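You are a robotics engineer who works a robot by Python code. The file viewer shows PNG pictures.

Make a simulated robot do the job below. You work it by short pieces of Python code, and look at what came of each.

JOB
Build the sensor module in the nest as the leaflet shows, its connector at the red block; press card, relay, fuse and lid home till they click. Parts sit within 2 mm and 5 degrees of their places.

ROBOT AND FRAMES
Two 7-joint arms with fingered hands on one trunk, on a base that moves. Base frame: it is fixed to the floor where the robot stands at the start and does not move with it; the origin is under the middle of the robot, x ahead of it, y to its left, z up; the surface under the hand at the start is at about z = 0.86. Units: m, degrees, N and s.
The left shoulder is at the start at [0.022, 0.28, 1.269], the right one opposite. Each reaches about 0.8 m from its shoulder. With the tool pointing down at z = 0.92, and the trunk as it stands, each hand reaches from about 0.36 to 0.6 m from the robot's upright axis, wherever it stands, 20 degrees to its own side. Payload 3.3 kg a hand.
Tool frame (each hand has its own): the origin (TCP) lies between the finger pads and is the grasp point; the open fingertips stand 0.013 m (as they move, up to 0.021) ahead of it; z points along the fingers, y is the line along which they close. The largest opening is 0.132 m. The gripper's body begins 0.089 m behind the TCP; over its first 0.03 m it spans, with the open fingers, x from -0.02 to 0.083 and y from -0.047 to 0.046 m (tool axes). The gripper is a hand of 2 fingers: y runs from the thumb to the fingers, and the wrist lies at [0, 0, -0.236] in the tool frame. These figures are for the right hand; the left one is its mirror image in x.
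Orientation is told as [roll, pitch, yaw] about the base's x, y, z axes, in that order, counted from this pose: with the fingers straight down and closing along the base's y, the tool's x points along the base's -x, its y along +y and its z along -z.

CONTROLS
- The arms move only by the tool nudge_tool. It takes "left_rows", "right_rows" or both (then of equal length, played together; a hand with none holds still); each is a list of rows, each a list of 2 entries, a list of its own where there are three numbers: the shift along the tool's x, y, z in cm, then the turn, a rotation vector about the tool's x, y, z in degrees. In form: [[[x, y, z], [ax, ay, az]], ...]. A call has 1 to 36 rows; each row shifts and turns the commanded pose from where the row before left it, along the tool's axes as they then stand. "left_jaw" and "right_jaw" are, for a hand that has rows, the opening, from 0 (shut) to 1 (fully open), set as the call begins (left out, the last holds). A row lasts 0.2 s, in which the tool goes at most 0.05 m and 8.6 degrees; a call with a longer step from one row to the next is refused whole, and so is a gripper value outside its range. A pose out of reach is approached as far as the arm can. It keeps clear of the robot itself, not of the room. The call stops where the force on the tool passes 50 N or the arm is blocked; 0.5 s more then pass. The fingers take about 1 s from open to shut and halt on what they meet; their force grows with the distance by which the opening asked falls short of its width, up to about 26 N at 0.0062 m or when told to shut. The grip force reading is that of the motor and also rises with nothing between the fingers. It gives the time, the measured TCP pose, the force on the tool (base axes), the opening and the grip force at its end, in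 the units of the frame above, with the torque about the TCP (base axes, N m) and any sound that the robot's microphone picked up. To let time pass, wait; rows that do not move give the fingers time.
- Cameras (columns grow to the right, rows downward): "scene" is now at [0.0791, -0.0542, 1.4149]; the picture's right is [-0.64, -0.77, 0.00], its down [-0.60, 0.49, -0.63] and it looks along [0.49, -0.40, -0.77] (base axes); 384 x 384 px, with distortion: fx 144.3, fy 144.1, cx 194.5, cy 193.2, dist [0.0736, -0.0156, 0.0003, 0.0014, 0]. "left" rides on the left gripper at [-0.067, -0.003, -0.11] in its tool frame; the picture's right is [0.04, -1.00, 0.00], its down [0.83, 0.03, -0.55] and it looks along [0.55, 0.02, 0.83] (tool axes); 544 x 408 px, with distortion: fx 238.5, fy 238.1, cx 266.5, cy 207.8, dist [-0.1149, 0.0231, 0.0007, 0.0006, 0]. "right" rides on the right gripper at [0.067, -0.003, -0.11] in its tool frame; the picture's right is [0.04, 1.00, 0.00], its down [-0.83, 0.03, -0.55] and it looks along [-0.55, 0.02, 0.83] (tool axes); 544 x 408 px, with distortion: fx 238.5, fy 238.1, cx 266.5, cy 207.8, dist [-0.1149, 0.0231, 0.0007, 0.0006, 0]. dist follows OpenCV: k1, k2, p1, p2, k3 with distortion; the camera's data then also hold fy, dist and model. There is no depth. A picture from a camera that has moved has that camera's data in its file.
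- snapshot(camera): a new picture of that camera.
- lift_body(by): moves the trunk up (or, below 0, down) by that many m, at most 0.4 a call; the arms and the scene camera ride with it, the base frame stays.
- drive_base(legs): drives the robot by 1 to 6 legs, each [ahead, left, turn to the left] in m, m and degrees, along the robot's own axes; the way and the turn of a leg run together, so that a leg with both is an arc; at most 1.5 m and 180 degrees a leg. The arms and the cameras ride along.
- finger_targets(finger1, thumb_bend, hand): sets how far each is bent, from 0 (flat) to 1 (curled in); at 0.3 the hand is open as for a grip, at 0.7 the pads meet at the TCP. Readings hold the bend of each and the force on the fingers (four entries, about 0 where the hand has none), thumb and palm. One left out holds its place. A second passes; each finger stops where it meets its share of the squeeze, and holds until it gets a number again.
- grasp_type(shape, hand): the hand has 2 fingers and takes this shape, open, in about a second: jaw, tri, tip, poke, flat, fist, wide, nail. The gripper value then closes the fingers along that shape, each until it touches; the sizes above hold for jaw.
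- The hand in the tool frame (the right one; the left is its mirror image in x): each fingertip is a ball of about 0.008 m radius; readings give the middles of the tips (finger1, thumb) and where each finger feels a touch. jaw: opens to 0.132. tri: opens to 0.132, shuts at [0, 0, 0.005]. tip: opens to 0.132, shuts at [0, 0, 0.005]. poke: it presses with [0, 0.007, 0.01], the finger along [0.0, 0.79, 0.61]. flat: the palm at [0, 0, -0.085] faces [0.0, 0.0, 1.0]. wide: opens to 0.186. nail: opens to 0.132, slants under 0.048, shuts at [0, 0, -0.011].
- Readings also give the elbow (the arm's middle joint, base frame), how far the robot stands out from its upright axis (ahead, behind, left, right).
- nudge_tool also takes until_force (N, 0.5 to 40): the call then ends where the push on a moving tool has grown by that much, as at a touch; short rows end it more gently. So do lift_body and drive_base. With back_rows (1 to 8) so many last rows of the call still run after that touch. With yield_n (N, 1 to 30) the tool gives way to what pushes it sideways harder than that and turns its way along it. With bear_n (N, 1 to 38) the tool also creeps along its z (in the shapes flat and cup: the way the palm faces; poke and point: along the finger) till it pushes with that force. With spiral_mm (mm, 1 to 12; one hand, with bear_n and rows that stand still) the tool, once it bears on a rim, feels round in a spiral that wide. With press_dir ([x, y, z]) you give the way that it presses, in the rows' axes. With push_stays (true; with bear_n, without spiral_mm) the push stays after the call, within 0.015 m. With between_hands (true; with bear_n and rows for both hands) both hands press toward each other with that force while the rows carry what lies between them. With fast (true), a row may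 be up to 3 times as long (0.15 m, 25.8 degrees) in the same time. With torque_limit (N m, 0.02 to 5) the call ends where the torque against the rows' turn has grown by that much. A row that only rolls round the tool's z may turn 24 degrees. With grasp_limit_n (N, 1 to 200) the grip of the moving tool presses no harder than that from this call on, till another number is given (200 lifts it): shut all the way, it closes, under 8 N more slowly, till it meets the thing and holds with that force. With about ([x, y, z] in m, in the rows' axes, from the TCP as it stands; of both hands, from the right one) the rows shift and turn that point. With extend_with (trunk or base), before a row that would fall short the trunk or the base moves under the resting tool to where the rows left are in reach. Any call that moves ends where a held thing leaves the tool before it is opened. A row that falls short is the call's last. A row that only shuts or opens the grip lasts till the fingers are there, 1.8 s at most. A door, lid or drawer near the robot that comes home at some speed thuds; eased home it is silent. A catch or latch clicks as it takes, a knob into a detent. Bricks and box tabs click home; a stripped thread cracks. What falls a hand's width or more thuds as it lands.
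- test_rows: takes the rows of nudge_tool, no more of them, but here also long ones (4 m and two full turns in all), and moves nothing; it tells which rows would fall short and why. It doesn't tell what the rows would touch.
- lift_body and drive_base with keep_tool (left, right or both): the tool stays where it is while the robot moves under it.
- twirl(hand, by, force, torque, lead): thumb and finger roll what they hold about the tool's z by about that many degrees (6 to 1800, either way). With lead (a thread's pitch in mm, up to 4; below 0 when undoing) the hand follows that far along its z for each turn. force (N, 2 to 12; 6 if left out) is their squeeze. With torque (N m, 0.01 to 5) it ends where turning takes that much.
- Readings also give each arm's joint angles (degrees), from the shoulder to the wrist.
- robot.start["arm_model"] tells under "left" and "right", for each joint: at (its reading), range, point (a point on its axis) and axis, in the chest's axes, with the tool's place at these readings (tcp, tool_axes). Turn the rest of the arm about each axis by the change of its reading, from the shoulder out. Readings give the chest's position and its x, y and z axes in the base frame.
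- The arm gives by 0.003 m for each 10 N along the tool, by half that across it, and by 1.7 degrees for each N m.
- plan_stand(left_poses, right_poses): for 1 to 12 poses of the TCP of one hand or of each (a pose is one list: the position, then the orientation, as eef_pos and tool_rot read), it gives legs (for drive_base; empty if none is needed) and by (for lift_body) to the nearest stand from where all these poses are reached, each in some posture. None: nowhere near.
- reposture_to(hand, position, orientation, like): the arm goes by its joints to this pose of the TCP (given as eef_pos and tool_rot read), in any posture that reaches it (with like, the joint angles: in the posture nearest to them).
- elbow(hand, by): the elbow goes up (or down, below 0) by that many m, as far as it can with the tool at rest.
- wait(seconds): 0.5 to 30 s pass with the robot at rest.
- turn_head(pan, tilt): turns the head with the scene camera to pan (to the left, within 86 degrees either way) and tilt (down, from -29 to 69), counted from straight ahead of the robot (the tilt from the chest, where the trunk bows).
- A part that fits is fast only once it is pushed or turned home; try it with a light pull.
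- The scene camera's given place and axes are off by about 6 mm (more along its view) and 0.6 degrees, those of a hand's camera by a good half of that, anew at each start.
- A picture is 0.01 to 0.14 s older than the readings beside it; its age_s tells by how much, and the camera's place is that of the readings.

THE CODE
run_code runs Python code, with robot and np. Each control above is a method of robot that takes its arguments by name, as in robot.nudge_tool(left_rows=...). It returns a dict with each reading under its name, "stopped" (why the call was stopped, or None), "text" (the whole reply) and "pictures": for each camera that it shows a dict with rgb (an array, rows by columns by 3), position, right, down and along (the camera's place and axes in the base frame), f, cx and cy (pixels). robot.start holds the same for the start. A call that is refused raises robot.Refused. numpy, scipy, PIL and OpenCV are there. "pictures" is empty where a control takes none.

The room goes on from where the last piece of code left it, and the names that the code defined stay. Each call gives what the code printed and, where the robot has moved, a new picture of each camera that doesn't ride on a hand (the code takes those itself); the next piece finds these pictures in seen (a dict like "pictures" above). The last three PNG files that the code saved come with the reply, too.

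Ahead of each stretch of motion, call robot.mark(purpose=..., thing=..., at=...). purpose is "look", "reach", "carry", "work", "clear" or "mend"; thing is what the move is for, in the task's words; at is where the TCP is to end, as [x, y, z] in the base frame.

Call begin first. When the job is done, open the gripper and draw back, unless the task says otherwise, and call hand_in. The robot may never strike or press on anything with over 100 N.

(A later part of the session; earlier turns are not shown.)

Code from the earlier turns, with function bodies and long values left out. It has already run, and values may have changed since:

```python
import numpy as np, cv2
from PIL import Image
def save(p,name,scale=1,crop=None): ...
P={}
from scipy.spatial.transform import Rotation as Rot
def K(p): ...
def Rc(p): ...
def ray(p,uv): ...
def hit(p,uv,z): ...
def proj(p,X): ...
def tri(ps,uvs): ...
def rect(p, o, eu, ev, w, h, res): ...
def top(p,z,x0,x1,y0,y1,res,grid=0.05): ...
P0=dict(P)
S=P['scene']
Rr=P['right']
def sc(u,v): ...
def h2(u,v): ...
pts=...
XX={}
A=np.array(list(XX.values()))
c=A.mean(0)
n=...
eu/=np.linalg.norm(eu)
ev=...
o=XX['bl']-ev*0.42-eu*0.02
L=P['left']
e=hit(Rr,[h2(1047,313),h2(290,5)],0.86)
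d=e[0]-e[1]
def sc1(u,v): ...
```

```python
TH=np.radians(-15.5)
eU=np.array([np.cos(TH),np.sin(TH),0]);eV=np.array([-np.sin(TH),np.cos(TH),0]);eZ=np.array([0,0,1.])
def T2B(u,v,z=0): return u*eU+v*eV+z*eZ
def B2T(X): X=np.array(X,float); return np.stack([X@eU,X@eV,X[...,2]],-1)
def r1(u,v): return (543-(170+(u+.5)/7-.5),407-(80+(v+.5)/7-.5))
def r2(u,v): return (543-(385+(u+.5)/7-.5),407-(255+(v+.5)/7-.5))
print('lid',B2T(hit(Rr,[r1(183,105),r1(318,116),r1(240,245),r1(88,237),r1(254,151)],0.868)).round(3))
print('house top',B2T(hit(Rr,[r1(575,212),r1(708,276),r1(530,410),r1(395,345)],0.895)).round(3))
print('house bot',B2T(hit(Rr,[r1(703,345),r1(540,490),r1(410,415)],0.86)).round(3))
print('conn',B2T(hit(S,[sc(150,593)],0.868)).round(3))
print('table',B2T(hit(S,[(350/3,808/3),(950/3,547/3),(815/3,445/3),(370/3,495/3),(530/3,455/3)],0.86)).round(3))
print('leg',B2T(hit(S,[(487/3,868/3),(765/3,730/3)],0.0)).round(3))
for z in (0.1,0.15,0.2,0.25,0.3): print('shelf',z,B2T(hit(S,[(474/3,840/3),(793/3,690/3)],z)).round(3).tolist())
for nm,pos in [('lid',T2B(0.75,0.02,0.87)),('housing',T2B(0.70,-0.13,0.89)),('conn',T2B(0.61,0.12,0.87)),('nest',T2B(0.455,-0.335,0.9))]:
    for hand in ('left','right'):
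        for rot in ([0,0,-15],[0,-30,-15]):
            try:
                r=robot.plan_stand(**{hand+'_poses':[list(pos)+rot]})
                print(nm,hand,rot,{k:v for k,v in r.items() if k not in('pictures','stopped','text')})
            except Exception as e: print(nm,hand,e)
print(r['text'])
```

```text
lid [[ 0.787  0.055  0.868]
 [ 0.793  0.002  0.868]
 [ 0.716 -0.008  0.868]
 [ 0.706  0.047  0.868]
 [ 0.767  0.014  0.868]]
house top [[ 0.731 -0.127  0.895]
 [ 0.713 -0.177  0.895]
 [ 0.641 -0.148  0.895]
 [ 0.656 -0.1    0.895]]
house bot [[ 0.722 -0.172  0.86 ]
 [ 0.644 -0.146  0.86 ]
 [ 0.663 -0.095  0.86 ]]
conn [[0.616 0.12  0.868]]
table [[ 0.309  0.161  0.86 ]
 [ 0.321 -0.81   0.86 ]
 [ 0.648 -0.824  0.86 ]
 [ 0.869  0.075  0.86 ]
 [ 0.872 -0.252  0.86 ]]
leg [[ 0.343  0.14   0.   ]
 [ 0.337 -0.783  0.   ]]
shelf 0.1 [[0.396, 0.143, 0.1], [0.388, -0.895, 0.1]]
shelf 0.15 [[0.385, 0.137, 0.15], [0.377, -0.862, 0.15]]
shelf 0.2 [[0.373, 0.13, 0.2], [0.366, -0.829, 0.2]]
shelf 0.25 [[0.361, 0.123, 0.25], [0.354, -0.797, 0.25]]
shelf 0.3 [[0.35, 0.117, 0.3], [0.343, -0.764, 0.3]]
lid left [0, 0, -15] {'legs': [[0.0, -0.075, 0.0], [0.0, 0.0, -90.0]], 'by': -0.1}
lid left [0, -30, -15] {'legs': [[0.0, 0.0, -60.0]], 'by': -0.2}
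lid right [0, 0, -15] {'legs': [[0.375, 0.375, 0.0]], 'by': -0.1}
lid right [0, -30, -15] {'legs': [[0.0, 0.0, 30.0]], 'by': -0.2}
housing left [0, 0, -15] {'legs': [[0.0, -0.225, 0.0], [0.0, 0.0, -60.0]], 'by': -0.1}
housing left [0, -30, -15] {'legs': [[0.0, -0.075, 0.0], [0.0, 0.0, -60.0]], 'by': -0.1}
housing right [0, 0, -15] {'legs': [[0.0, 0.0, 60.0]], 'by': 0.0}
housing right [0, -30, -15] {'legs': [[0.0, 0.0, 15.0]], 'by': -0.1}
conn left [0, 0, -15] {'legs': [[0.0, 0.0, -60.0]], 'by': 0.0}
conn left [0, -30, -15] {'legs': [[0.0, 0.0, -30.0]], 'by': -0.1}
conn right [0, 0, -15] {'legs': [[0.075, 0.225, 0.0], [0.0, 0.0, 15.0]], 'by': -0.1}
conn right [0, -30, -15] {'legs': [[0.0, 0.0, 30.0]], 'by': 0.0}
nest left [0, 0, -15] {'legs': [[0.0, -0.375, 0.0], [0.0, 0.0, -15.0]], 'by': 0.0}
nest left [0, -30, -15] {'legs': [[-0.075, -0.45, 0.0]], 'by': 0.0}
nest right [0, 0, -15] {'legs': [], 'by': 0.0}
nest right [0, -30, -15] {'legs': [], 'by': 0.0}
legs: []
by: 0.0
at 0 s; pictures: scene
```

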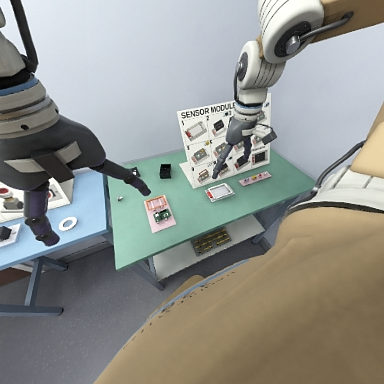

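```python
from scipy.optimize import least_squares
AM=robot.start['arm_model']
R0=np.diag([-1.,1,-1])
def rpy2R(rpy): return Rot.from_euler('xyz',rpy,degrees=True).as_matrix()@R0
def R2rpy(R): return Rot.from_matrix(R@R0.T).as_euler('xyz',degrees=True)
def rodr(a,t):
    a=np.array(a,float);a/=np.linalg.norm(a);Kx=np.array([[0,-a[2],a[1]],[a[2],0,-a[0]],[-a[1],a[0],0]])
    return np.eye(3)+np.sin(t)*Kx+(1-np.cos(t))*Kx@Kx
def fk(h,q,full=False):
    m=AM[h];R=np.eye(3);t=np.zeros(3);pts=[];axs=[]
    for i in range(7):
        p=np.array(m['point'][i]);pts.append(R@p+t);axs.append(R@np.array(m['axis'][i]))
        Ri=rodr(m['axis'][i],np.radians(q[i]-m['at'][i]));ti=p-Ri@p
        t=R@ti+t;R=R@Ri
    pos=R@np.array(m['tcp'])+t;Rt=R@np.array(m['tool_axes']).T
    return (pos,Rt,np.array(pts),np.array(axs)) if full else (pos,Rt)
def chest(u,v,hd,z):
    # stand in table frame, heading rel. to table
    Rz=rodr([0,0,1],TH+np.radians(hd));C=np.array(robot.start['chest axes']).T
    return T2B(u,v,z)+Rz@np.array([0.005,-0.004,0]),Rz@C
def ik(h,ch,pos,R,q0,it=60):
    cp,cR=ch;p=cR.T@(np.array(pos)-cp);Rg=cR.T@R
    lo,hi=np.array(AM[h]['range']).T;q=np.clip(np.array(q0,float),lo+2,hi-2)
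    for k in range(it):
        pp,Rt,pts,axs=fk(h,q,True)
        e=np.r_[p-pp,0.25*Rot.from_matrix(Rg@Rt.T).as_rotvec()]
        if np.linalg.norm(e)<2e-4:break
        J=np.r_[np.cross(axs,pp-pts).T,0.25*axs.T]
        w=np.ones(7)
        for _ in range(3):
            Jw=J*w;dq=w*(Jw.T@np.linalg.solve(Jw@Jw.T+2e-4*np.eye(6),e))
            dq=np.degrees(dq);dq*=min(1,15/np.abs(dq).max())
            bad=((q+dq<lo+2)|(q+dq>hi-2))&(w>0.5)
            if not bad.any():break
            w[bad]=0.02
        q=np.clip(q+dq,lo+2,hi-2)
    return q,np.linalg.norm(e),cp+cR@pts[3]
def Rtab(yaw,tilt=0):
    # yaw relative to the table; 0: tool x along -u
    return rodr([0,0,1],TH+np.radians(yaw))@R0
qL=robot.start['left_joint angles'];qR=robot.start['right_joint angles']
tg={'house':(0.687,-0.137,0.885),'lid':(0.75,0.024,0.87),'conn':(0.616,0.12,0.87),'board':(0.44,-0.04,0.89),'gask':(0.515,-0.03,0.88),'nest':(0.455,-0.335,0.89),'nestup':(0.455,-0.335,0.98),'card':(0.465,-0.5,0.885),'pipe':(0.465,-0.625,0.89)}
for st in [(0.03,-0.2,-50,1.17),(0.03,-0.2,-60,1.17),(0.03,-0.3,-55,1.17),(0.03,-0.2,-60,1.22),(0.03,-0.12,-65,1.17)]:
    ch=chest(*st);print(st,'shoulder',B2T(ch[0]+ch[1]@np.array(AM['left']['point'][1])).round(3))
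    for k,t in tg.items():
        best=None
        for q0 in (qL,[60,30,-60,60,-60,60,0],[90,40,-90,40,-80,80,0]):
            q,e,el=ik('left',ch,T2B(*t),Rtab(-90),q0)
            if best is None or e<best[1]-1e-3:best=(q,e,el)
        print('  ',k,best[0].round(),round(best[1],4),B2T(best[2]).round(2))
```

```text
(0.03, -0.2, -50, 1.17) shoulder [ 0.258 -0.037  1.171]
   house [-49. 128.  17.  82. -54.  29. 164.] 0.0001 [ 0.53 -0.02  1.27]
   lid [-64. 114.  31.  45. -71.  32. 119.] 0.0001 [0.54 0.03 1.21]
   conn [-64.  68.  67.  86. -82.  -9. 115.] 0.0734 [0.42 0.2  1.12]
   board [ 140.   78. -145.  142.  -82.    7. -160.] 0.0559 [0.52 0.09 1.21]
   gask [ 136.   80. -145.  133.  -82.   -1. -170.] 0.0567 [0.52 0.1  1.2 ]
   nest [ 113.   30. -118.  108.  -68.   14. -144.] 0.0 [ 0.51 -0.15  1.26]
   nestup [ 125.   30. -115.  107.  -75.   27. -146.] 0.0001 [ 0.5  -0.13  1.31]
   card [ 107.   -8. -141.   49.  -55.   46. -156.] 0.0001 [ 0.39 -0.29  1.23]
   pipe [ 79. -20.  -4.  13.  -2. -85.  72.] 0.0455 [ 0.36 -0.31  1.14]
(0.03, -0.2, -60, 1.17) shoulder [ 0.282 -0.079  1.171]
   house [-23. 105.   8.  89. -75.  14. 155.] 0.0 [0.55 0.01 1.23]
   lid [ -47.  126.  -66.   70.   37.   40. -169.] 0.0 [ 0.56 -0.06  1.26]
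   conn [ -64.  122.  -93.   83.   75.   19. -170.] 0.0291 [ 0.57 -0.05  1.23]
   board [ 129.   82. -145.  142.  -82.    0. -152.] 0.1075 [0.56 0.01 1.19]
   gask [  54.  111.  -62.  142.  -82.    2. -170.] 0.0424 [0.5  0.11 1.23]
   nest [ 112.   46. -113.  121.  -76.    8. -137.] 0.0 [ 0.55 -0.16  1.24]
   nestup [ 127.   45. -112.  121.  -82.   24. -137.] 0.0 [ 0.54 -0.15  1.3 ]
   card [ 111.   13. -130.   72.  -62.   29. -151.] 0.0 [ 0.46 -0.3   1.25]
   pipe [ 77. -11.  -3.  18.   0. -93.  71.] 0.0113 [ 0.37 -0.35  1.13]
(0.03, -0.3, -55, 1.17) shoulder [ 0.271 -0.158  1.171]
   house [ -4.  99.  -4.  83. -82.  10. 139.] 0.0002 [ 0.52 -0.02  1.21]
   lid [ -50.  115.  -65.   50.   43.   49. -168.] 0.0001 [ 0.54 -0.07  1.23]
   conn [ -62.  111.  -98.   65.   79.   18. -170.] 0.0122 [ 0.54 -0.05  1.21]
   board [  42.  114.  -59.  142.  -78.    4. -170.] 0.0938 [0.47 0.04 1.25]
   gask [  46.  112.  -61.  142.  -82.   -4. -170.] 0.0851 [0.47 0.05 1.24]
   nest [ 112.   57. -110.  136.  -80.    6. -137.] 0.0 [ 0.56 -0.16  1.23]
   nestup [ 138.   55. -118.  136.  -79.   26. -137.] 0.0 [ 0.53 -0.14  1.3 ]
   card [ 112.   26. -122.   96.  -66.   17. -146.] 0.0 [ 0.51 -0.31  1.26]
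   pipe [ 107.   -4. -141.   49.  -57.   45. -155.] 0.0001 [ 0.4  -0.41  1.23]
(0.03, -0.2, -60, 1.22) shoulder [ 0.282 -0.079  1.221]
   house [-55.  98.  42.  85. -76.   6. 151.] 0.0001 [0.56 0.01 1.24]
   lid [ -58.  122.  -56.   66.   36.   36. -168.] 0.0 [ 0.57 -0.05  1.28]
   conn [ -64.  118.  -82.   80.   64.   21. -170.] 0.0374 [ 0.57 -0.03  1.26]
   board [  26.  109.  -60.  142.  -61.   -8. -170.] 0.0547 [0.52 0.08 1.29]
   gask [  72.  106.  -89.  142.  -82.  -11. -170.] 0.04 [0.5  0.11 1.24]
   nest [ 104.   45. -116.  119.  -71.    1. -139.] 0.0 [ 0.56 -0.17  1.26]
   nestup [ 118.   47. -111.  122.  -80.   15. -136.] 0.0001 [ 0.55 -0.16  1.31]
   card [ 104.   13. -131.   70.  -58.   25. -150.] 0.0001 [ 0.46 -0.31  1.27]
   pipe [  90.  -12. -137.   16.  -64.   46. -167.] 0.0488 [ 0.38 -0.36  1.22]
(0.03, -0.12, -65, 1.17) shoulder [ 0.292 -0.022  1.171]
   house [-42. 103.  34.  86. -81.  10. 160.] 0.0001 [0.58 0.03 1.22]
   lid [ -44.  130.  -64.   78.   29.   38. -168.] 0.0001 [ 0.56 -0.04  1.28]
   conn [ -60.  130.  -90.   97.   65.   20. -170.] 0.0367 [ 0.57 -0.05  1.25]
   board [ 137.   80. -145.  142.  -82.    7. -146.] 0.0825 [0.58 0.04 1.2 ]
   gask [ 131.   80. -145.  142.  -82.   -5. -146.] 0.0847 [0.58 0.04 1.2 ]
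   nest [ 112.   40. -117.  108.  -73.   12. -139.] 0.0001 [ 0.54 -0.16  1.25]
   nestup [ 125.   39. -114.  107.  -81.   25. -140.] 0.0 [ 0.53 -0.14  1.3 ]
   card [ 105.    2. -142.   45.  -59.   45. -155.] 0.0001 [ 0.41 -0.29  1.22]
   pipe [ 83.  -9.  -1.   7.   0. -85.  74.] 0.0526 [ 0.37 -0.3   1.12]
at 0 s; pictures: none, as the robot has not moved
```

```python
def margin(h,q):
    lo,hi=np.array(AM[h]['range']).T
    return np.minimum(q-lo,hi-q)
def ikbest(h,ch,pos,R,seeds):
    best=None
    for q0 in seeds:
        q,e,el=ik(h,ch,pos,R,q0)
        if e>1e-3: 
            sc_=-e*1000
        else:
            # nullspace walk to best margin
            sc_=margin(h,q).min()
            for k in range(25):
                pp,Rt,pts,axs=fk(h,q,True);J=np.r_[np.cross(axs,pp-pts).T,0.25*axs.T];nv=np.linalg.svd(J)[2][-1]
                imp=False
                for s in (6,-6):
                    q2,e2,el2=ik(h,ch,pos,R,q+s*nv,8)
                    if e2<1e-3 and margin(h,q2).min()>sc_+0.2: q,el,sc_,imp=q2,el2,margin(h,q2).min(),True;break
                if not imp:break
        if best is None or sc_>best[0]:best=(sc_,q,el)
    return best
tgs=[('house',(0.687,-0.137,0.885),159),('houseup',(0.687,-0.137,0.96),159),('nest',(0.455,-0.335,0.89),90),('nestup',(0.455,-0.335,0.97),90),('board',(0.44,-0.04,0.89),90),('gask',(0.515,-0.03,0.88),90),('conn',(0.616,0.12,0.87),90),('lid',(0.75,0.024,0.87),0)]
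import time
t0=time.time()
for st in [(0.03,-0.2,-45,1.27),(0.03,-0.2,-45,1.20),(0.03,-0.25,-40,1.22),(0.03,-0.3,-40,1.22),(0.03,-0.15,-45,1.22),(0.03,-0.25,-55,1.22)]:
    ch=chest(*st);print(st,'shoulder',B2T(ch[0]+ch[1]@np.array(AM['left']['point'][1])).round(3))
    for k,t,yaw in tgs:
        b=ikbest('left',ch,T2B(*t),Rtab(yaw),[[110,40,-110,100,-60,20,40],[-30,115,10,80,-50,20,40]])
        print('  ',k,round(b[0]),b[1].round(),B2T(b[2]).round(2))
print(time.time()-t0)
```

```text
(0.03, -0.2, -45, 1.27) shoulder [ 0.242 -0.018  1.271]
   house 21 [  95.   49. -126.   61.  -61.   18.   40.] [ 0.54 -0.02  1.27]
   houseup 14 [ 109.   50. -131.   67.  -70.   21.   40.] [ 0.53 -0.01  1.32]
   nest 24 [  98.   20. -122.   93.  -60.    5.   28.] [ 0.5  -0.16  1.29]
   nestup 22 [ 113.   20. -125.  100.  -60.   16.   33.] [ 0.49 -0.15  1.36]
   board 4 [  92.   84. -118.  140.  -72.  -20.    9.] [0.49 0.14 1.26]
   gask 21 [-42. 107.   5. 123. -50.  -9.  -8.] [0.5  0.12 1.32]
   conn 43 [-13. 103. -35.  89. -41.  14. -43.] [0.47 0.16 1.31]
   lid 10 [  78.   48. -137.   16.  -56.   49. -147.] [ 0.53 -0.02  1.21]
(0.03, -0.2, -45, 1.2) shoulder [ 0.242 -0.018  1.201]
   house 15 [ 108.   50. -131.   67.  -69.   21.   41.] [ 0.53 -0.01  1.24]
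   houseup 12 [-54. 135.  30.  71. -66.  33.  45.] [ 0.52 -0.02  1.31]
   nest 22 [ 110.   21. -122.   99.  -62.   14.   32.] [ 0.49 -0.15  1.28]
   nestup 22 [ 124.   20. -125.  102.  -61.   26.   34.] [ 0.47 -0.14  1.34]
   board -19 [-30. 144. -23. 142. -15.  -3.   7.] [0.47 0.01 1.39]
   gask 14 [-14. 109.  -7. 130. -61.   1.  -4.] [0.47 0.14 1.28]
   conn 36 [  4. 111. -44.  95. -48.  18. -43.] [0.45 0.17 1.29]
   lid 11 [  92.   50. -136.   20.  -72.   42. -159.] [ 0.53 -0.01  1.18]
(0.03, -0.25, -40, 1.22) shoulder [ 0.226 -0.05   1.221]
   house 16 [ 102.   48. -128.   61.  -68.   21.   34.] [ 0.52 -0.03  1.25]
   houseup 10 [ 117.   46. -137.   64.  -73.   28.   34.] [ 0.51 -0.03  1.3 ]
   nest 23 [ 108.   22. -123.  103.  -61.    9.   29.] [ 0.49 -0.16  1.29]
   nestup 21 [ 121.   23. -123.  107.  -63.   21.   31.] [ 0.47 -0.14  1.35]
   board -2 [-29. 135. -23. 142. -22.  -9.  -1.] [0.46 0.04 1.38]
   gask 21 [-19. 104.  -4. 123. -63.  -1. -15.] [0.45 0.13 1.28]
   conn 37 [-17. 110. -29.  85. -43.  23. -47.] [0.44 0.13 1.29]
   lid -10 [  85.   45. -144.   13.  -61.   54. -154.] [ 0.52 -0.02  1.2 ]
(0.03, -0.3, -40, 1.22) shoulder [ 0.226 -0.1    1.221]
   house 15 [ 105.   55. -129.   64.  -69.   19.   29.] [ 0.51 -0.04  1.25]
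   houseup 14 [-51. 133.  18.  73. -56.  35.  40.] [ 0.49 -0.06  1.33]
   nest 22 [ 109.   31. -124.  114.  -62.    5.   29.] [ 0.5  -0.16  1.29]
   nestup 20 [ 125.   31. -127.  118.  -61.   18.   32.] [ 0.48 -0.15  1.36]
   board 3 [ 15. 113. -46. 141. -54.  -8. -13.] [0.4  0.12 1.32]
   gask 22 [ 13. 106. -39. 122. -60.   0. -25.] [0.42 0.11 1.29]
   conn 39 [-12. 108. -39.  77. -41.  28. -55.] [0.44 0.09 1.29]
   lid -19 [  82.   49. -144.    9.  -59.   57. -159.] [ 0.51 -0.04  1.2 ]
(0.03, -0.15, -45, 1.22) shoulder [0.242 0.032 1.221]
   house 16 [ 102.   41. -131.   58.  -65.   24.   44.] [ 0.53 -0.01  1.25]
   houseup 12 [ 114.   39. -135.   61.  -72.   30.   43.] [ 0.52 -0.01  1.3 ]
   nest 23 [ 105.   11. -124.   84.  -60.   18.   28.] [ 0.47 -0.15  1.28]
   nestup 21 [ 117.   11. -124.   87.  -63.   28.   30.] [ 0.45 -0.13  1.34]
   board -5 [-41. 145.  -3. 142. -23.  -9.  21.] [0.49 0.03 1.38]
   gask 17 [-40. 121.  10. 127. -48.  -1.   6.] [0.5  0.12 1.32]
   conn 36 [-15. 111. -27.  98. -45.  15. -33.] [0.47 0.19 1.3 ]
   lid 14 [  89.   45. -133.   21.  -70.   40. -152.] [0.53 0.01 1.19]
(0.03, -0.25, -55, 1.22) shoulder [ 0.271 -0.108  1.221]
   house 30 [-36. 114.  -2.  88. -49.  20.  48.] [ 0.54 -0.03  1.3 ]
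   houseup 27 [-21. 120.  -9.  91. -56.  28.  47.] [ 0.52 -0.03  1.34]
   nest 19 [ 110.   44. -125.  124.  -65.    0.   40.] [ 0.55 -0.18  1.28]
   nestup 16 [ 128.   44. -128.  128.  -66.   15.   43.] [ 0.53 -0.16  1.34]
   board -24 [-14. 132. -70. 142.  -1.  -9. -22.] [ 0.49 -0.02  1.39]
   gask 12 [ 73. 119. -93. 132. -71.  -6. -23.] [0.43 0.14 1.25]
   conn 29 [ 23. 118. -91.  91. -24.  24. -46.] [0.47 0.08 1.32]
   lid 24 [ -42.  110.  -26.   59.  -26.   43. -125.] [ 0.54 -0.01  1.27]
3.8309972286224365
at 0 s; pictures: none, as the robot has not moved
```

```python
ST={'r':robot.start}
def upd(r):
    ST['r']=r; return r
def brief(r,h=None):
    out='t=%.1f stop=%s'%(r['time_s'],r['stopped'])
    for hh in ([h] if h else ['left','right']):
        R=rpy2R(r[hh+'_tool_rot']);Rt=np.array([eU,eV,eZ])@R
        rp=Rot.from_matrix(Rt@R0.T).as_euler('xyz',degrees=True)
        out+='\n %s T%s rpy%s F%s M%s w=%.4f g=%.1f q=%s'%(hh,B2T(r[hh+'_eef_pos']).round(4),rp.round(1),B2T(r[hh+'_force']).round(1),B2T(r[hh+'_moment']).round(2),r[hh+'_width'],r[hh+'_finger_force'],np.round(r[hh+'_joint angles']))
    ks=[k for k in r if k not in robot.start and k!='pictures']
    for k in ks: out+='\n  %s: %s'%(k,r[k])
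    print(out)
def leg_to(u,v,hd):
    x,y,a=ST['r']['robot x, y, heading'];g=T2B(u,v);d=rodr([0,0,1],-np.radians(a))@(g-np.array([x,y,0]))
    th=np.radians(hd+np.degrees(TH)-a)
    if abs(th)<1e-4: return [d[0],d[1],0]
    M=np.array([[np.sin(th),-(1-np.cos(th))],[1-np.cos(th),np.sin(th)]])/th
    w=np.linalg.solve(M,d[:2]);return [float(w[0]),float(w[1]),float(np.degrees(th))]
lg=leg_to(0.03,-0.19,-42);print(lg)
robot.mark(purpose='reach',thing='housing',at=T2B(0.687,-0.137,0.885).round(3).tolist())
r=upd(robot.drive_base(legs=[lg]));brief(r)
x,y,a=r['robot x, y, heading'];print(B2T([x,y,0]),a-np.degrees(TH))
r=upd(robot.turn_head(pan=30,tilt=48));brief(r)
SH=[]
def snap(c,tag=''):
    r=robot.snapshot(camera=c);p=dict(r['pictures'][c]);p['cam']=c;p['tag']=tag
    if c!='scene':
        p['tcp']=np.array(r[c+'_eef_pos']);p['R']=rpy2R(r[c+'_tool_rot']);p['tips']=np.array(r[c+'_fingertips'])
    SH.append(p);return p
a=snap('left','A0');b=snap('right','A0');s=snap('scene','A0')
save(a,'l.png',2);save(b,'r.png',2);save(s,'s.png',3)
```

```text
[0.07499400146804859, -0.18746759583627035, -57.699999999999996]
t=3.1 stop=None
 left T[ 0.2178 -0.404   1.1967] rpy[ -0.1   0.2 -42.7] F[0.6 0.1 0.3] M[ 0.01 -0.02  0.01] w=0.1319 g=0.0 q=[140. -15. -95.  78. -81.  51. -85.]
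 right T[-0.0209 -0.6749  1.1074] rpy[  0.    0.1 -42.7] F[ 0.4 -0.4 -0.1] M[-0.02  0.01  0.03] w=0.1321 g=0.1 q=[-15. 133.  24. 127. -64.  33.  60.]
[ 0.02590074 -0.19517682  0.        ] -42.4
t=4.9 stop=None
 left T[ 0.2171 -0.4056  1.1961] rpy[ -0.    0.2 -42.7] F[-0.7 -0.1 -0.6] M[-0.02  0.01 -0.01] w=0.1319 g=0.1 q=[140. -15. -95.  78. -81.  51. -85.]
 right T[-0.0213 -0.6746  1.106 ] rpy[  0.1   0.1 -42.7] F[-0.1  0.5 -1. ] M[ 0.01 -0.02  0.04] w=0.1321 g=0.1 q=[-15. 133.  24. 127. -64.  33.  60.]
Traceback (most recent call last):
  File "code8", line 31, in <module>
    a=snap('left','A0');b=snap('right','A0');s=snap('scene','A0')
  File "code8", line 29, in snap
    p['tcp']=np.array(r[c+'_eef_pos']);p['R']=rpy2R(r[c+'_tool_rot']);p['tips']=np.array(r[c+'_fingertips'])
                      ~^^^^^^^^^^^^^^
KeyError: 'left_eef_pos'
at 5 s; pictures: scene
```

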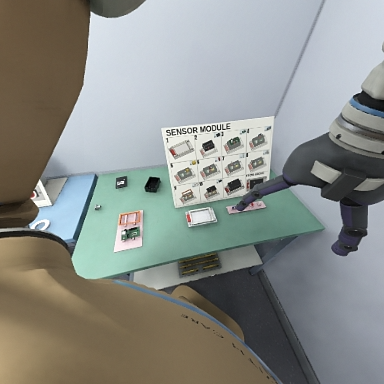

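```python
r_=robot.snapshot(camera='left');print(r_.keys());print(r_['text'])
def snap(c,tag=''):
    r=robot.snapshot(camera=c);p=dict(r['pictures'][c]);p['cam']=c;p['tag']=tag
    if c!='scene':
        r=ST['r']
        p['tcp']=np.array(r[c+'_eef_pos']);p['R']=rpy2R(r[c+'_tool_rot']);p['tips']=np.array(r[c+'_fingertips'])
        p['cam_in_tool']=p['R'].T@(p['position']-p['tcp'])
    SH.append(p);return p
a=snap('left','A0');s=snap('scene','A0')
print(a['cam_in_tool'],a['R'].T@Rc(a))
for p in (P0['left'],P0['right']):
    c='left' if p is P0['left'] else 'right'
    R=rpy2R(robot.start[c+'_tool_rot']);print(R.T@(p['position']-np.array(robot.start[c+'_eef_pos'])),R.T@Rc(p))
save(a,'l.png',2);save(s,'s.png',6,(80,105,290,260))
```

```text
dict_keys(['stopped', 'text', 'taken', 'pictures'])
taken
[-0.06702771 -0.00285355 -0.11133465] [[ 0.04123842  0.83376327  0.55057988]
 [-0.99914797  0.03350253  0.02410204]
 [ 0.00164958 -0.5511047   0.83443447]]
[-0.06870496 -0.00278009 -0.1086    ] [[ 3.98546963e-02  8.32215242e-01  5.53018439e-01]
 [-9.99205396e-01  3.29585904e-02  2.24122480e-02]
 [ 4.25106149e-04 -5.53472242e-01  8.32867515e-01]]
[ 0.0690931  -0.003107   -0.11058517] [[ 4.08410190e-02 -8.31547177e-01 -5.53950632e-01]
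 [ 9.99165466e-01  3.43327367e-02  2.21276856e-02]
 [ 6.18426690e-04 -5.54392059e-01  8.32255407e-01]]
at 5 s; pictures: l.png, s.png
```

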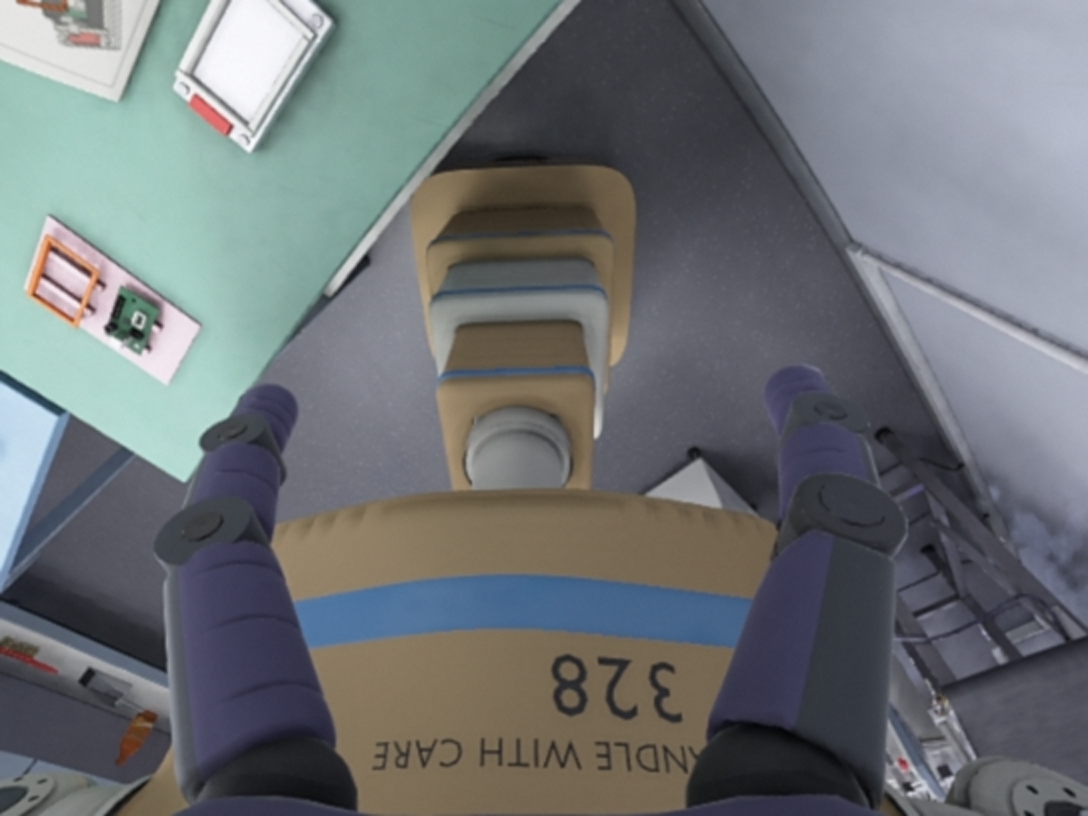

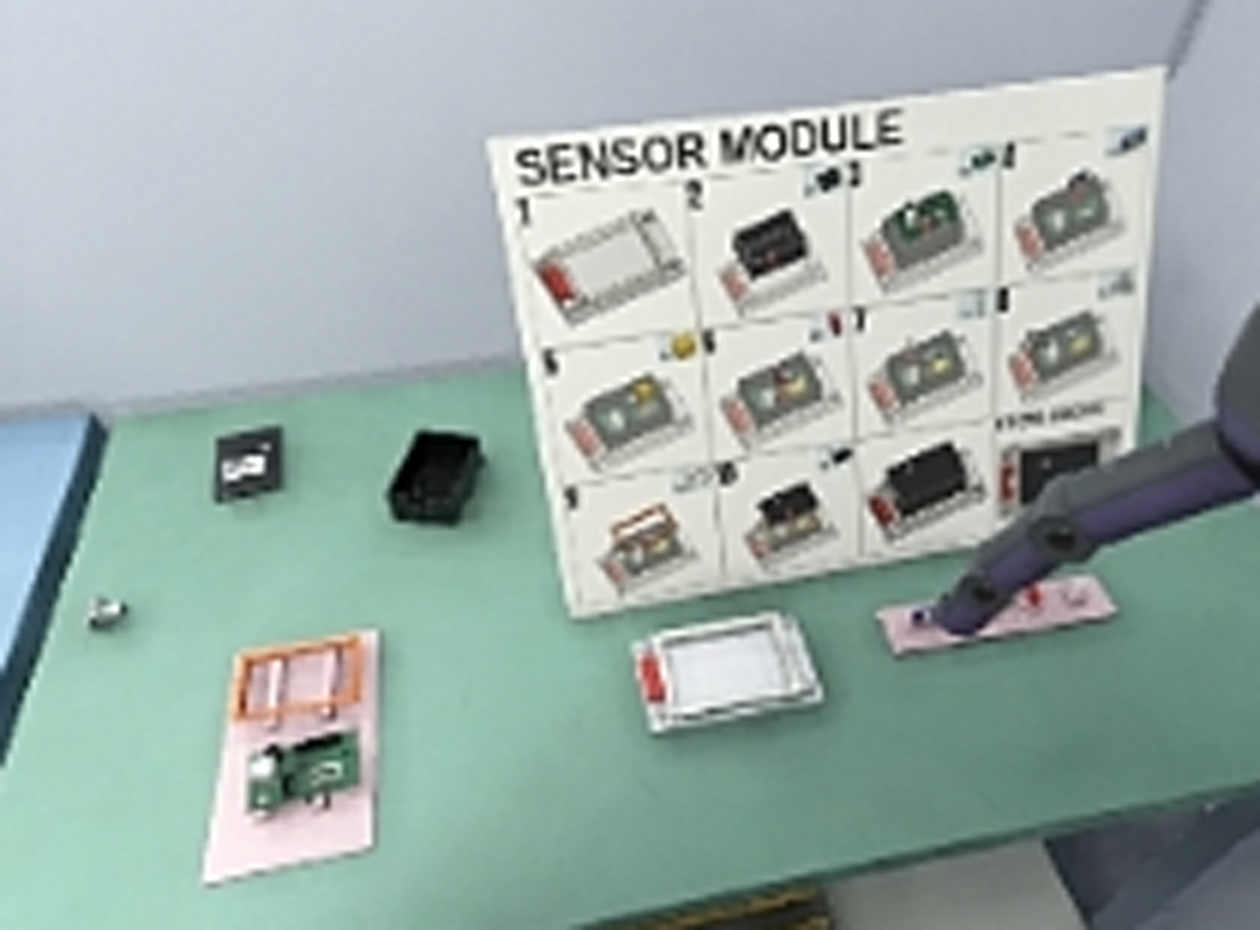

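```python
for i in range(4):
    p=robot.snapshot(camera='left')['pictures']['left'];print(p['position'],p['along'],p['right'],p['age_s'])
print(seen.keys(), seen['scene']['position'], s['position'])
r=robot.test_rows(left_rows=[[[0,0,0],[0,0,0]]]);print(r)
print(ST['r']['text'])
print(robot.start['left_joint angles'],robot.start['right_joint angles'])
```

```text
[ 0.1339 -0.5077  1.3072] [-0.2712  0.4831 -0.8325] [-0.8709 -0.4914 -0.0015] 0.041
[ 0.1339 -0.5077  1.3072] [-0.2712  0.4831 -0.8325] [-0.8709 -0.4914 -0.0015] 0.041
[ 0.1339 -0.5077  1.3072] [-0.2712  0.4831 -0.8325] [-0.8709 -0.4914 -0.0015] 0.041
[ 0.1339 -0.5077  1.3072] [-0.2712  0.4831 -0.8325] [-0.8709 -0.4914 -0.0015] 0.041
dict_keys(['scene']) [ 0.0545 -0.2485  1.4183] [ 0.0545 -0.2485  1.4183]
{'stopped': None, 'text': 'every row is in reach\nleft fingertips at the last pose, as now bent (base frame): [[0.164, -0.408, 1.193], [0.037, -0.486, 1.193]]', 'every row is in reach': '', 'left fingertips at the last pose, as now bent (base frame)': [[0.164, -0.408, 1.193], [0.037, -0.486, 1.193]], 'pictures': {}}
time_s: 4.9
left_eef_pos: [0.1008, -0.4489, 1.1961]
left_tool_rot: [0.0, 0.2, -58.2]
left_force: [-0.7, 0.1, -0.6]
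left_moment: [-0.02, 0.02, -0.01]
left_width: 0.1319
left_finger_force: 0.1
left_shape: jaw
left_bend: [0.3, 0.3]
left_finger forces: [0.1, 0.0, 0.0, 0.0, 0.0, 0.0]
left_fingertips: [[0.0004, 0.0746, 0.0052], [0.0, -0.0756, 0.0048]]
left_joint angles: [140.4, -15.0, -95.0, 78.1, -81.4, 50.6, -85.1]
left_elbow: [0.2334, -0.2716, 1.4787]
right_eef_pos: [-0.2008, -0.6444, 1.106]
right_tool_rot: [0.1, 0.1, -58.2]
right_force: [0.0, 0.5, -1.0]
right_moment: [0.01, -0.02, 0.04]
right_width: 0.1321
right_finger_force: 0.1
right_shape: jaw
right_bend: [0.3, 0.3]
right_finger forces: [0.1, 0.0, 0.0, 0.1, 0.1, 0.1]
right_fingertips: [[-0.0004, 0.0732, 0.0053], [0.0001, -0.0741, 0.0054]]
right_joint angles: [-15.4, 132.9, 24.1, 126.8, -64.3, 33.0, 60.0]
right_elbow: [-0.3828, -0.5372, 1.461]
trunk travel left (down, up): [-0.55, 0.211]
robot x, y, heading: [-0.0271, -0.1949, -57.9]
stands out: [0.374, 0.301, 0.341, 0.564]
chest position: [-0.0249, -0.1996, 1.268]
chest axes: [[0.5272, -0.8496, -0.0132], [0.8497, 0.5273, 0.0021], [0.0052, -0.0123, 0.9999]]
head pan, tilt: [30.1, 48.1]
[140.3, -14.8, -94.8, 78.3, -81.4, 50.4, -84.9] [-15.3, 132.9, 24.1, 127.0, -64.3, 33.0, 60.1]
at 5 s; pictures: scene
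```

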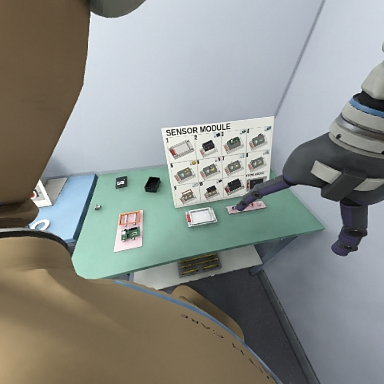

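```python
from scipy.interpolate import PchipInterpolator, CubicSpline
CMD={}
def sync(h):
    r=ST['r'];CMD[h]=[np.array(r[h+'_eef_pos'],float),rpy2R(r[h+'_tool_rot'])]
for h in ('left','right'): sync(h)
BT=np.array([eU,eV,eZ])
def Rt3(rpy): return BT.T@Rot.from_euler('xyz',rpy,degrees=True).as_matrix()@R0
def cur(h):
    p,R=CMD[h]
    return np.r_[B2T(p),Rot.from_matrix(BT@R@R0.T).as_euler('xyz',degrees=True)]
def poses2rows(start,poses):
    p,R=start;rows=[]
    for p2,R2 in poses:
        rows.append([(100*R.T@(p2-p)).round(4).tolist(),np.degrees(Rot.from_matrix(R.T@R2).as_rotvec()).round(4).tolist()]);p,R=p2,R2
    return rows
def path(h,wps,vmax=0.04,wmax=8.2,n=None,ramp=2.0,yaw0=None):
    # wps: [u,v,z,roll,pitch,yaw] or [u,v,z,yaw] in the table frame
    W=[cur(h)]+[np.array(w if len(w)==6 else [w[0],w[1],w[2],0,0,w[3]],float) for w in wps]
    if yaw0 is None: W[0][5]+=360*np.round((W[1][5]-W[0][5])/360)
    else: W[0][5]+=360*np.round((yaw0-W[0][5])/360)
    W=np.array(W);d=np.diff(W,axis=0)
    c=np.maximum(np.linalg.norm(d[:,:3],axis=1)/vmax,np.linalg.norm(d[:,3:],axis=1)/wmax)+1e-6
    sp=PchipInterpolator(np.r_[0,np.cumsum(c)],W);ss=np.linspace(0,c.sum(),600);Q=sp(ss);d=np.diff(Q,axis=0)
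    cc=np.r_[0,np.cumsum(np.maximum(np.linalg.norm(d[:,:3],axis=1)/vmax,np.linalg.norm(d[:,3:],axis=1)/wmax)+1e-9)]
    def prof(n):
        k=np.arange(n)+0.5;return np.minimum(1,np.minimum(k,n-k)/ramp) if ramp>0 else np.ones(n)
    if n is None:
        n=1
        while prof(n).sum()<cc[-1] : n+=1
    w=prof(n);t=np.cumsum(w)/w.sum()*cc[-1]
    Q=sp(np.interp(t,cc,ss))
    return [(T2B(*q[:3]),Rt3(q[3:])) for q in Q]
def test(h,poses):
    r=robot.test_rows(**{h+'_rows':poses2rows(CMD[h],poses)});print(len(poses),r['text'])
def go(h,poses,jaw=None,still=0,quiet=False,**kw):
    rows=poses2rows(CMD[h],poses)+[[[0,0,0],[0,0,0]]]*still
    a={h+'_rows':rows}
    if jaw is not None:a[h+'_jaw']=float(jaw)
    r=upd(robot.nudge_tool(**a,**kw))
    if r['stopped'] is None and not any(k in kw for k in('bear_n','yield_n','spiral_mm')):
        if poses: CMD[h]=[poses[-1][0].copy(),poses[-1][1].copy()]
    else: sync(h)
    LOG.append((h,CMD[h][0].copy(),CMD[h][1].copy(),r))
    if not quiet: brief(r,h); print('  cmd',cur(h).round(4))
    return r
LOG=[]
pp=path('left',[[0.47,-0.21,1.11,135]],yaw0=-42);test('left',pp)
pp2=path('left',[[0.47,-0.21,1.11,135],[0.62,-0.125,1.02,159],[0.685,-0.137,0.96,159],[0.685,-0.137,0.885,159]],yaw0=-42,n=36);test('left',pp2)
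```

```text
24 every row is in reach
left fingertips at the last pose, as now bent (base frame): [[0.332, -0.362, 1.107], [0.462, -0.289, 1.107]]
36 every row is in reach
left fingertips at the last pose, as now bent (base frame): [[0.58, -0.373, 0.883], [0.669, -0.254, 0.882]]
at 5 s; pictures: scene
```

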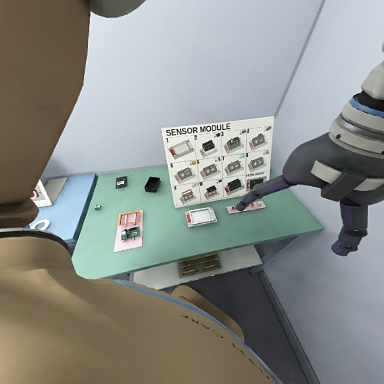

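```python
robot.mark(purpose='reach',thing='housing',at=T2B(0.687,-0.137,0.885).round(3).tolist())
pp=path('left',[[0.45,-0.22,1.11,140]],yaw0=-42)
r=go('left',pp)
a=snap('left','A1');print(a['cam_in_tool'],CMD['left'][1].T@(a['position']-CMD['left'][0]))
save(a['rgb'][::-1,::-1],'l.png',2.5)
```

```text
t=11.0 stop=None
 left T[ 0.4486 -0.219   1.1136] rpy[0.0e+00 1.0e-01 1.4e+02] F[-0.9  0.   0.2] M[0.03 0.01 0.01] w=0.1319 g=0.1 q=[ 138.   38. -118.  122.  -74.   33.   82.]
  left joints allow a turn about the tool's z of: [250.0, -90.0]
  cmd [  0.45  -0.22   1.11   0.     0.   140.  ]
[-0.06695185 -0.00452739 -0.11051702] [-0.06885191 -0.00443729 -0.114     ]
at 11 s; pictures: scene, l.png
```

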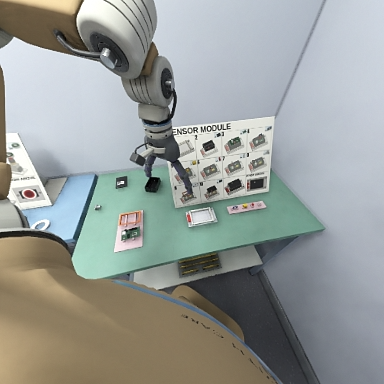

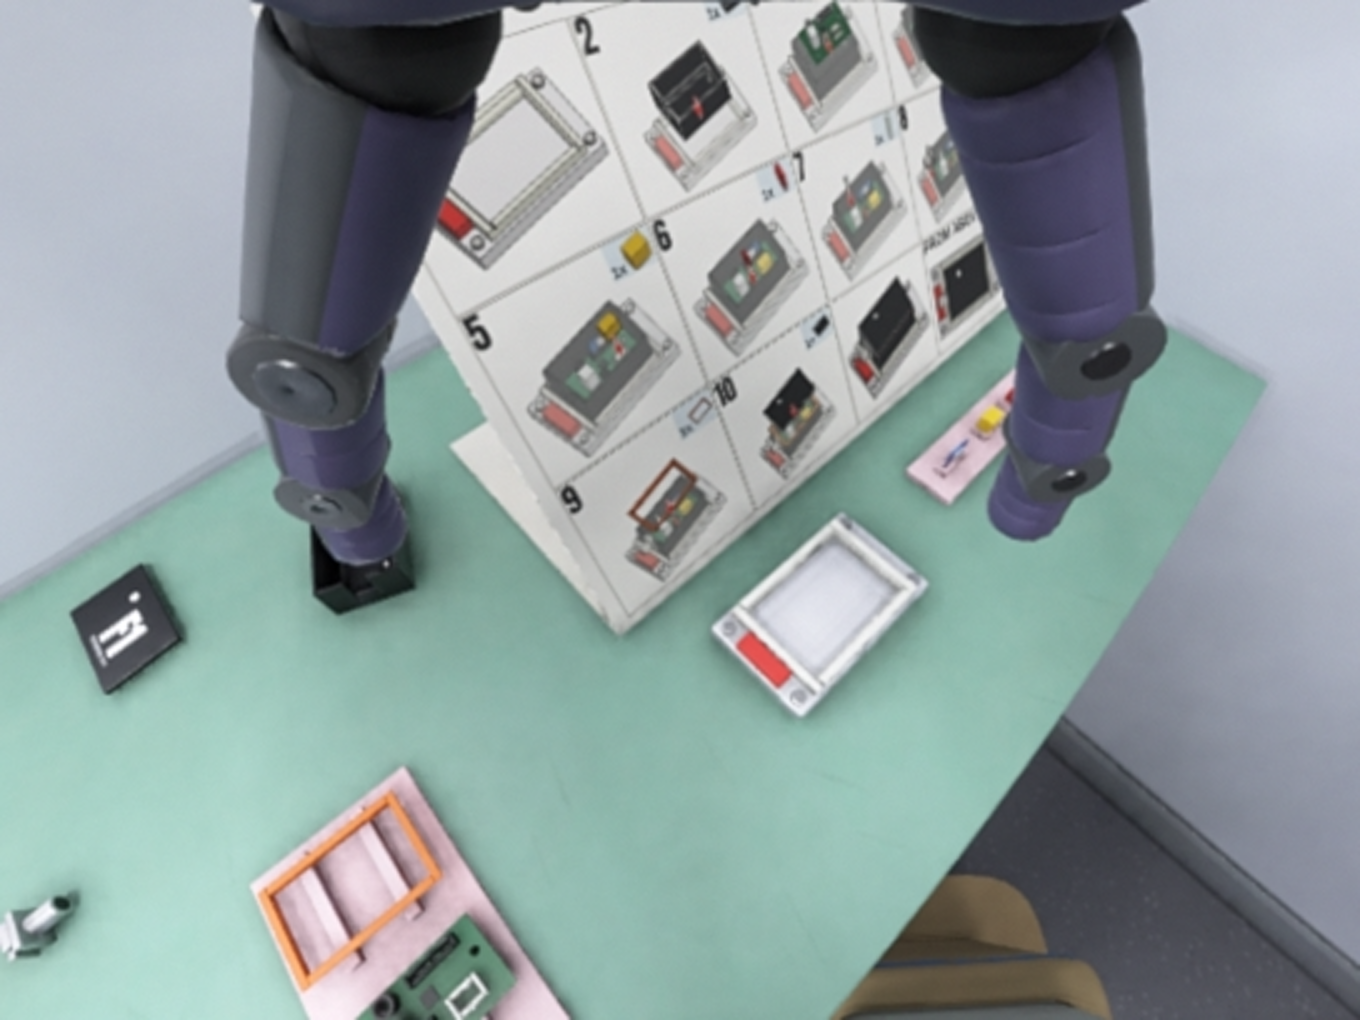

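```python
A1=a
# leaflet plane: along the table's v axis, leaning back
lean=np.radians(34.5)
o=T2B(0.533,-0.225,0.862);up=np.sin(lean)*eU+np.cos(lean)*eZ
LEAF=(o+up*0.36+eV*0.01,-eV,-up)
Image.fromarray(rect(A1,*LEAF,0.50,0.37,0.00035)).save('ll.png')
def rot(p): return p['rgb'][::-1,::-1]
def zoom(p,box,sc,name,gamma=1.0,flip=True,grid=True):
    # box in upright (flipped) picture pixels
    im=rot(p) if flip else p['rgb']
    x0,y0,x1,y1=box;im=im[y0:y1,x0:x1]
    im=cv2.resize(im,None,fx=sc,fy=sc,interpolation=cv2.INTER_LANCZOS4)
    if gamma!=1: im=(255*(im/255.)**gamma).astype(np.uint8)
    Image.fromarray(im).save(name)
    def back(u,v):
        x=x0+(u+.5)/sc-.5;y=y0+(v+.5)/sc-.5
        return (p['rgb'].shape[1]-1-x,p['rgb'].shape[0]-1-y) if flip else (x,y)
    return back
z1=zoom(A1,(0,290,240,408),6,'z1.png')
z2=zoom(A1,(270,140,420,300),7,'z2.png')
```

```text
at 11 s; pictures: ll.png, z1.png, z2.png
```

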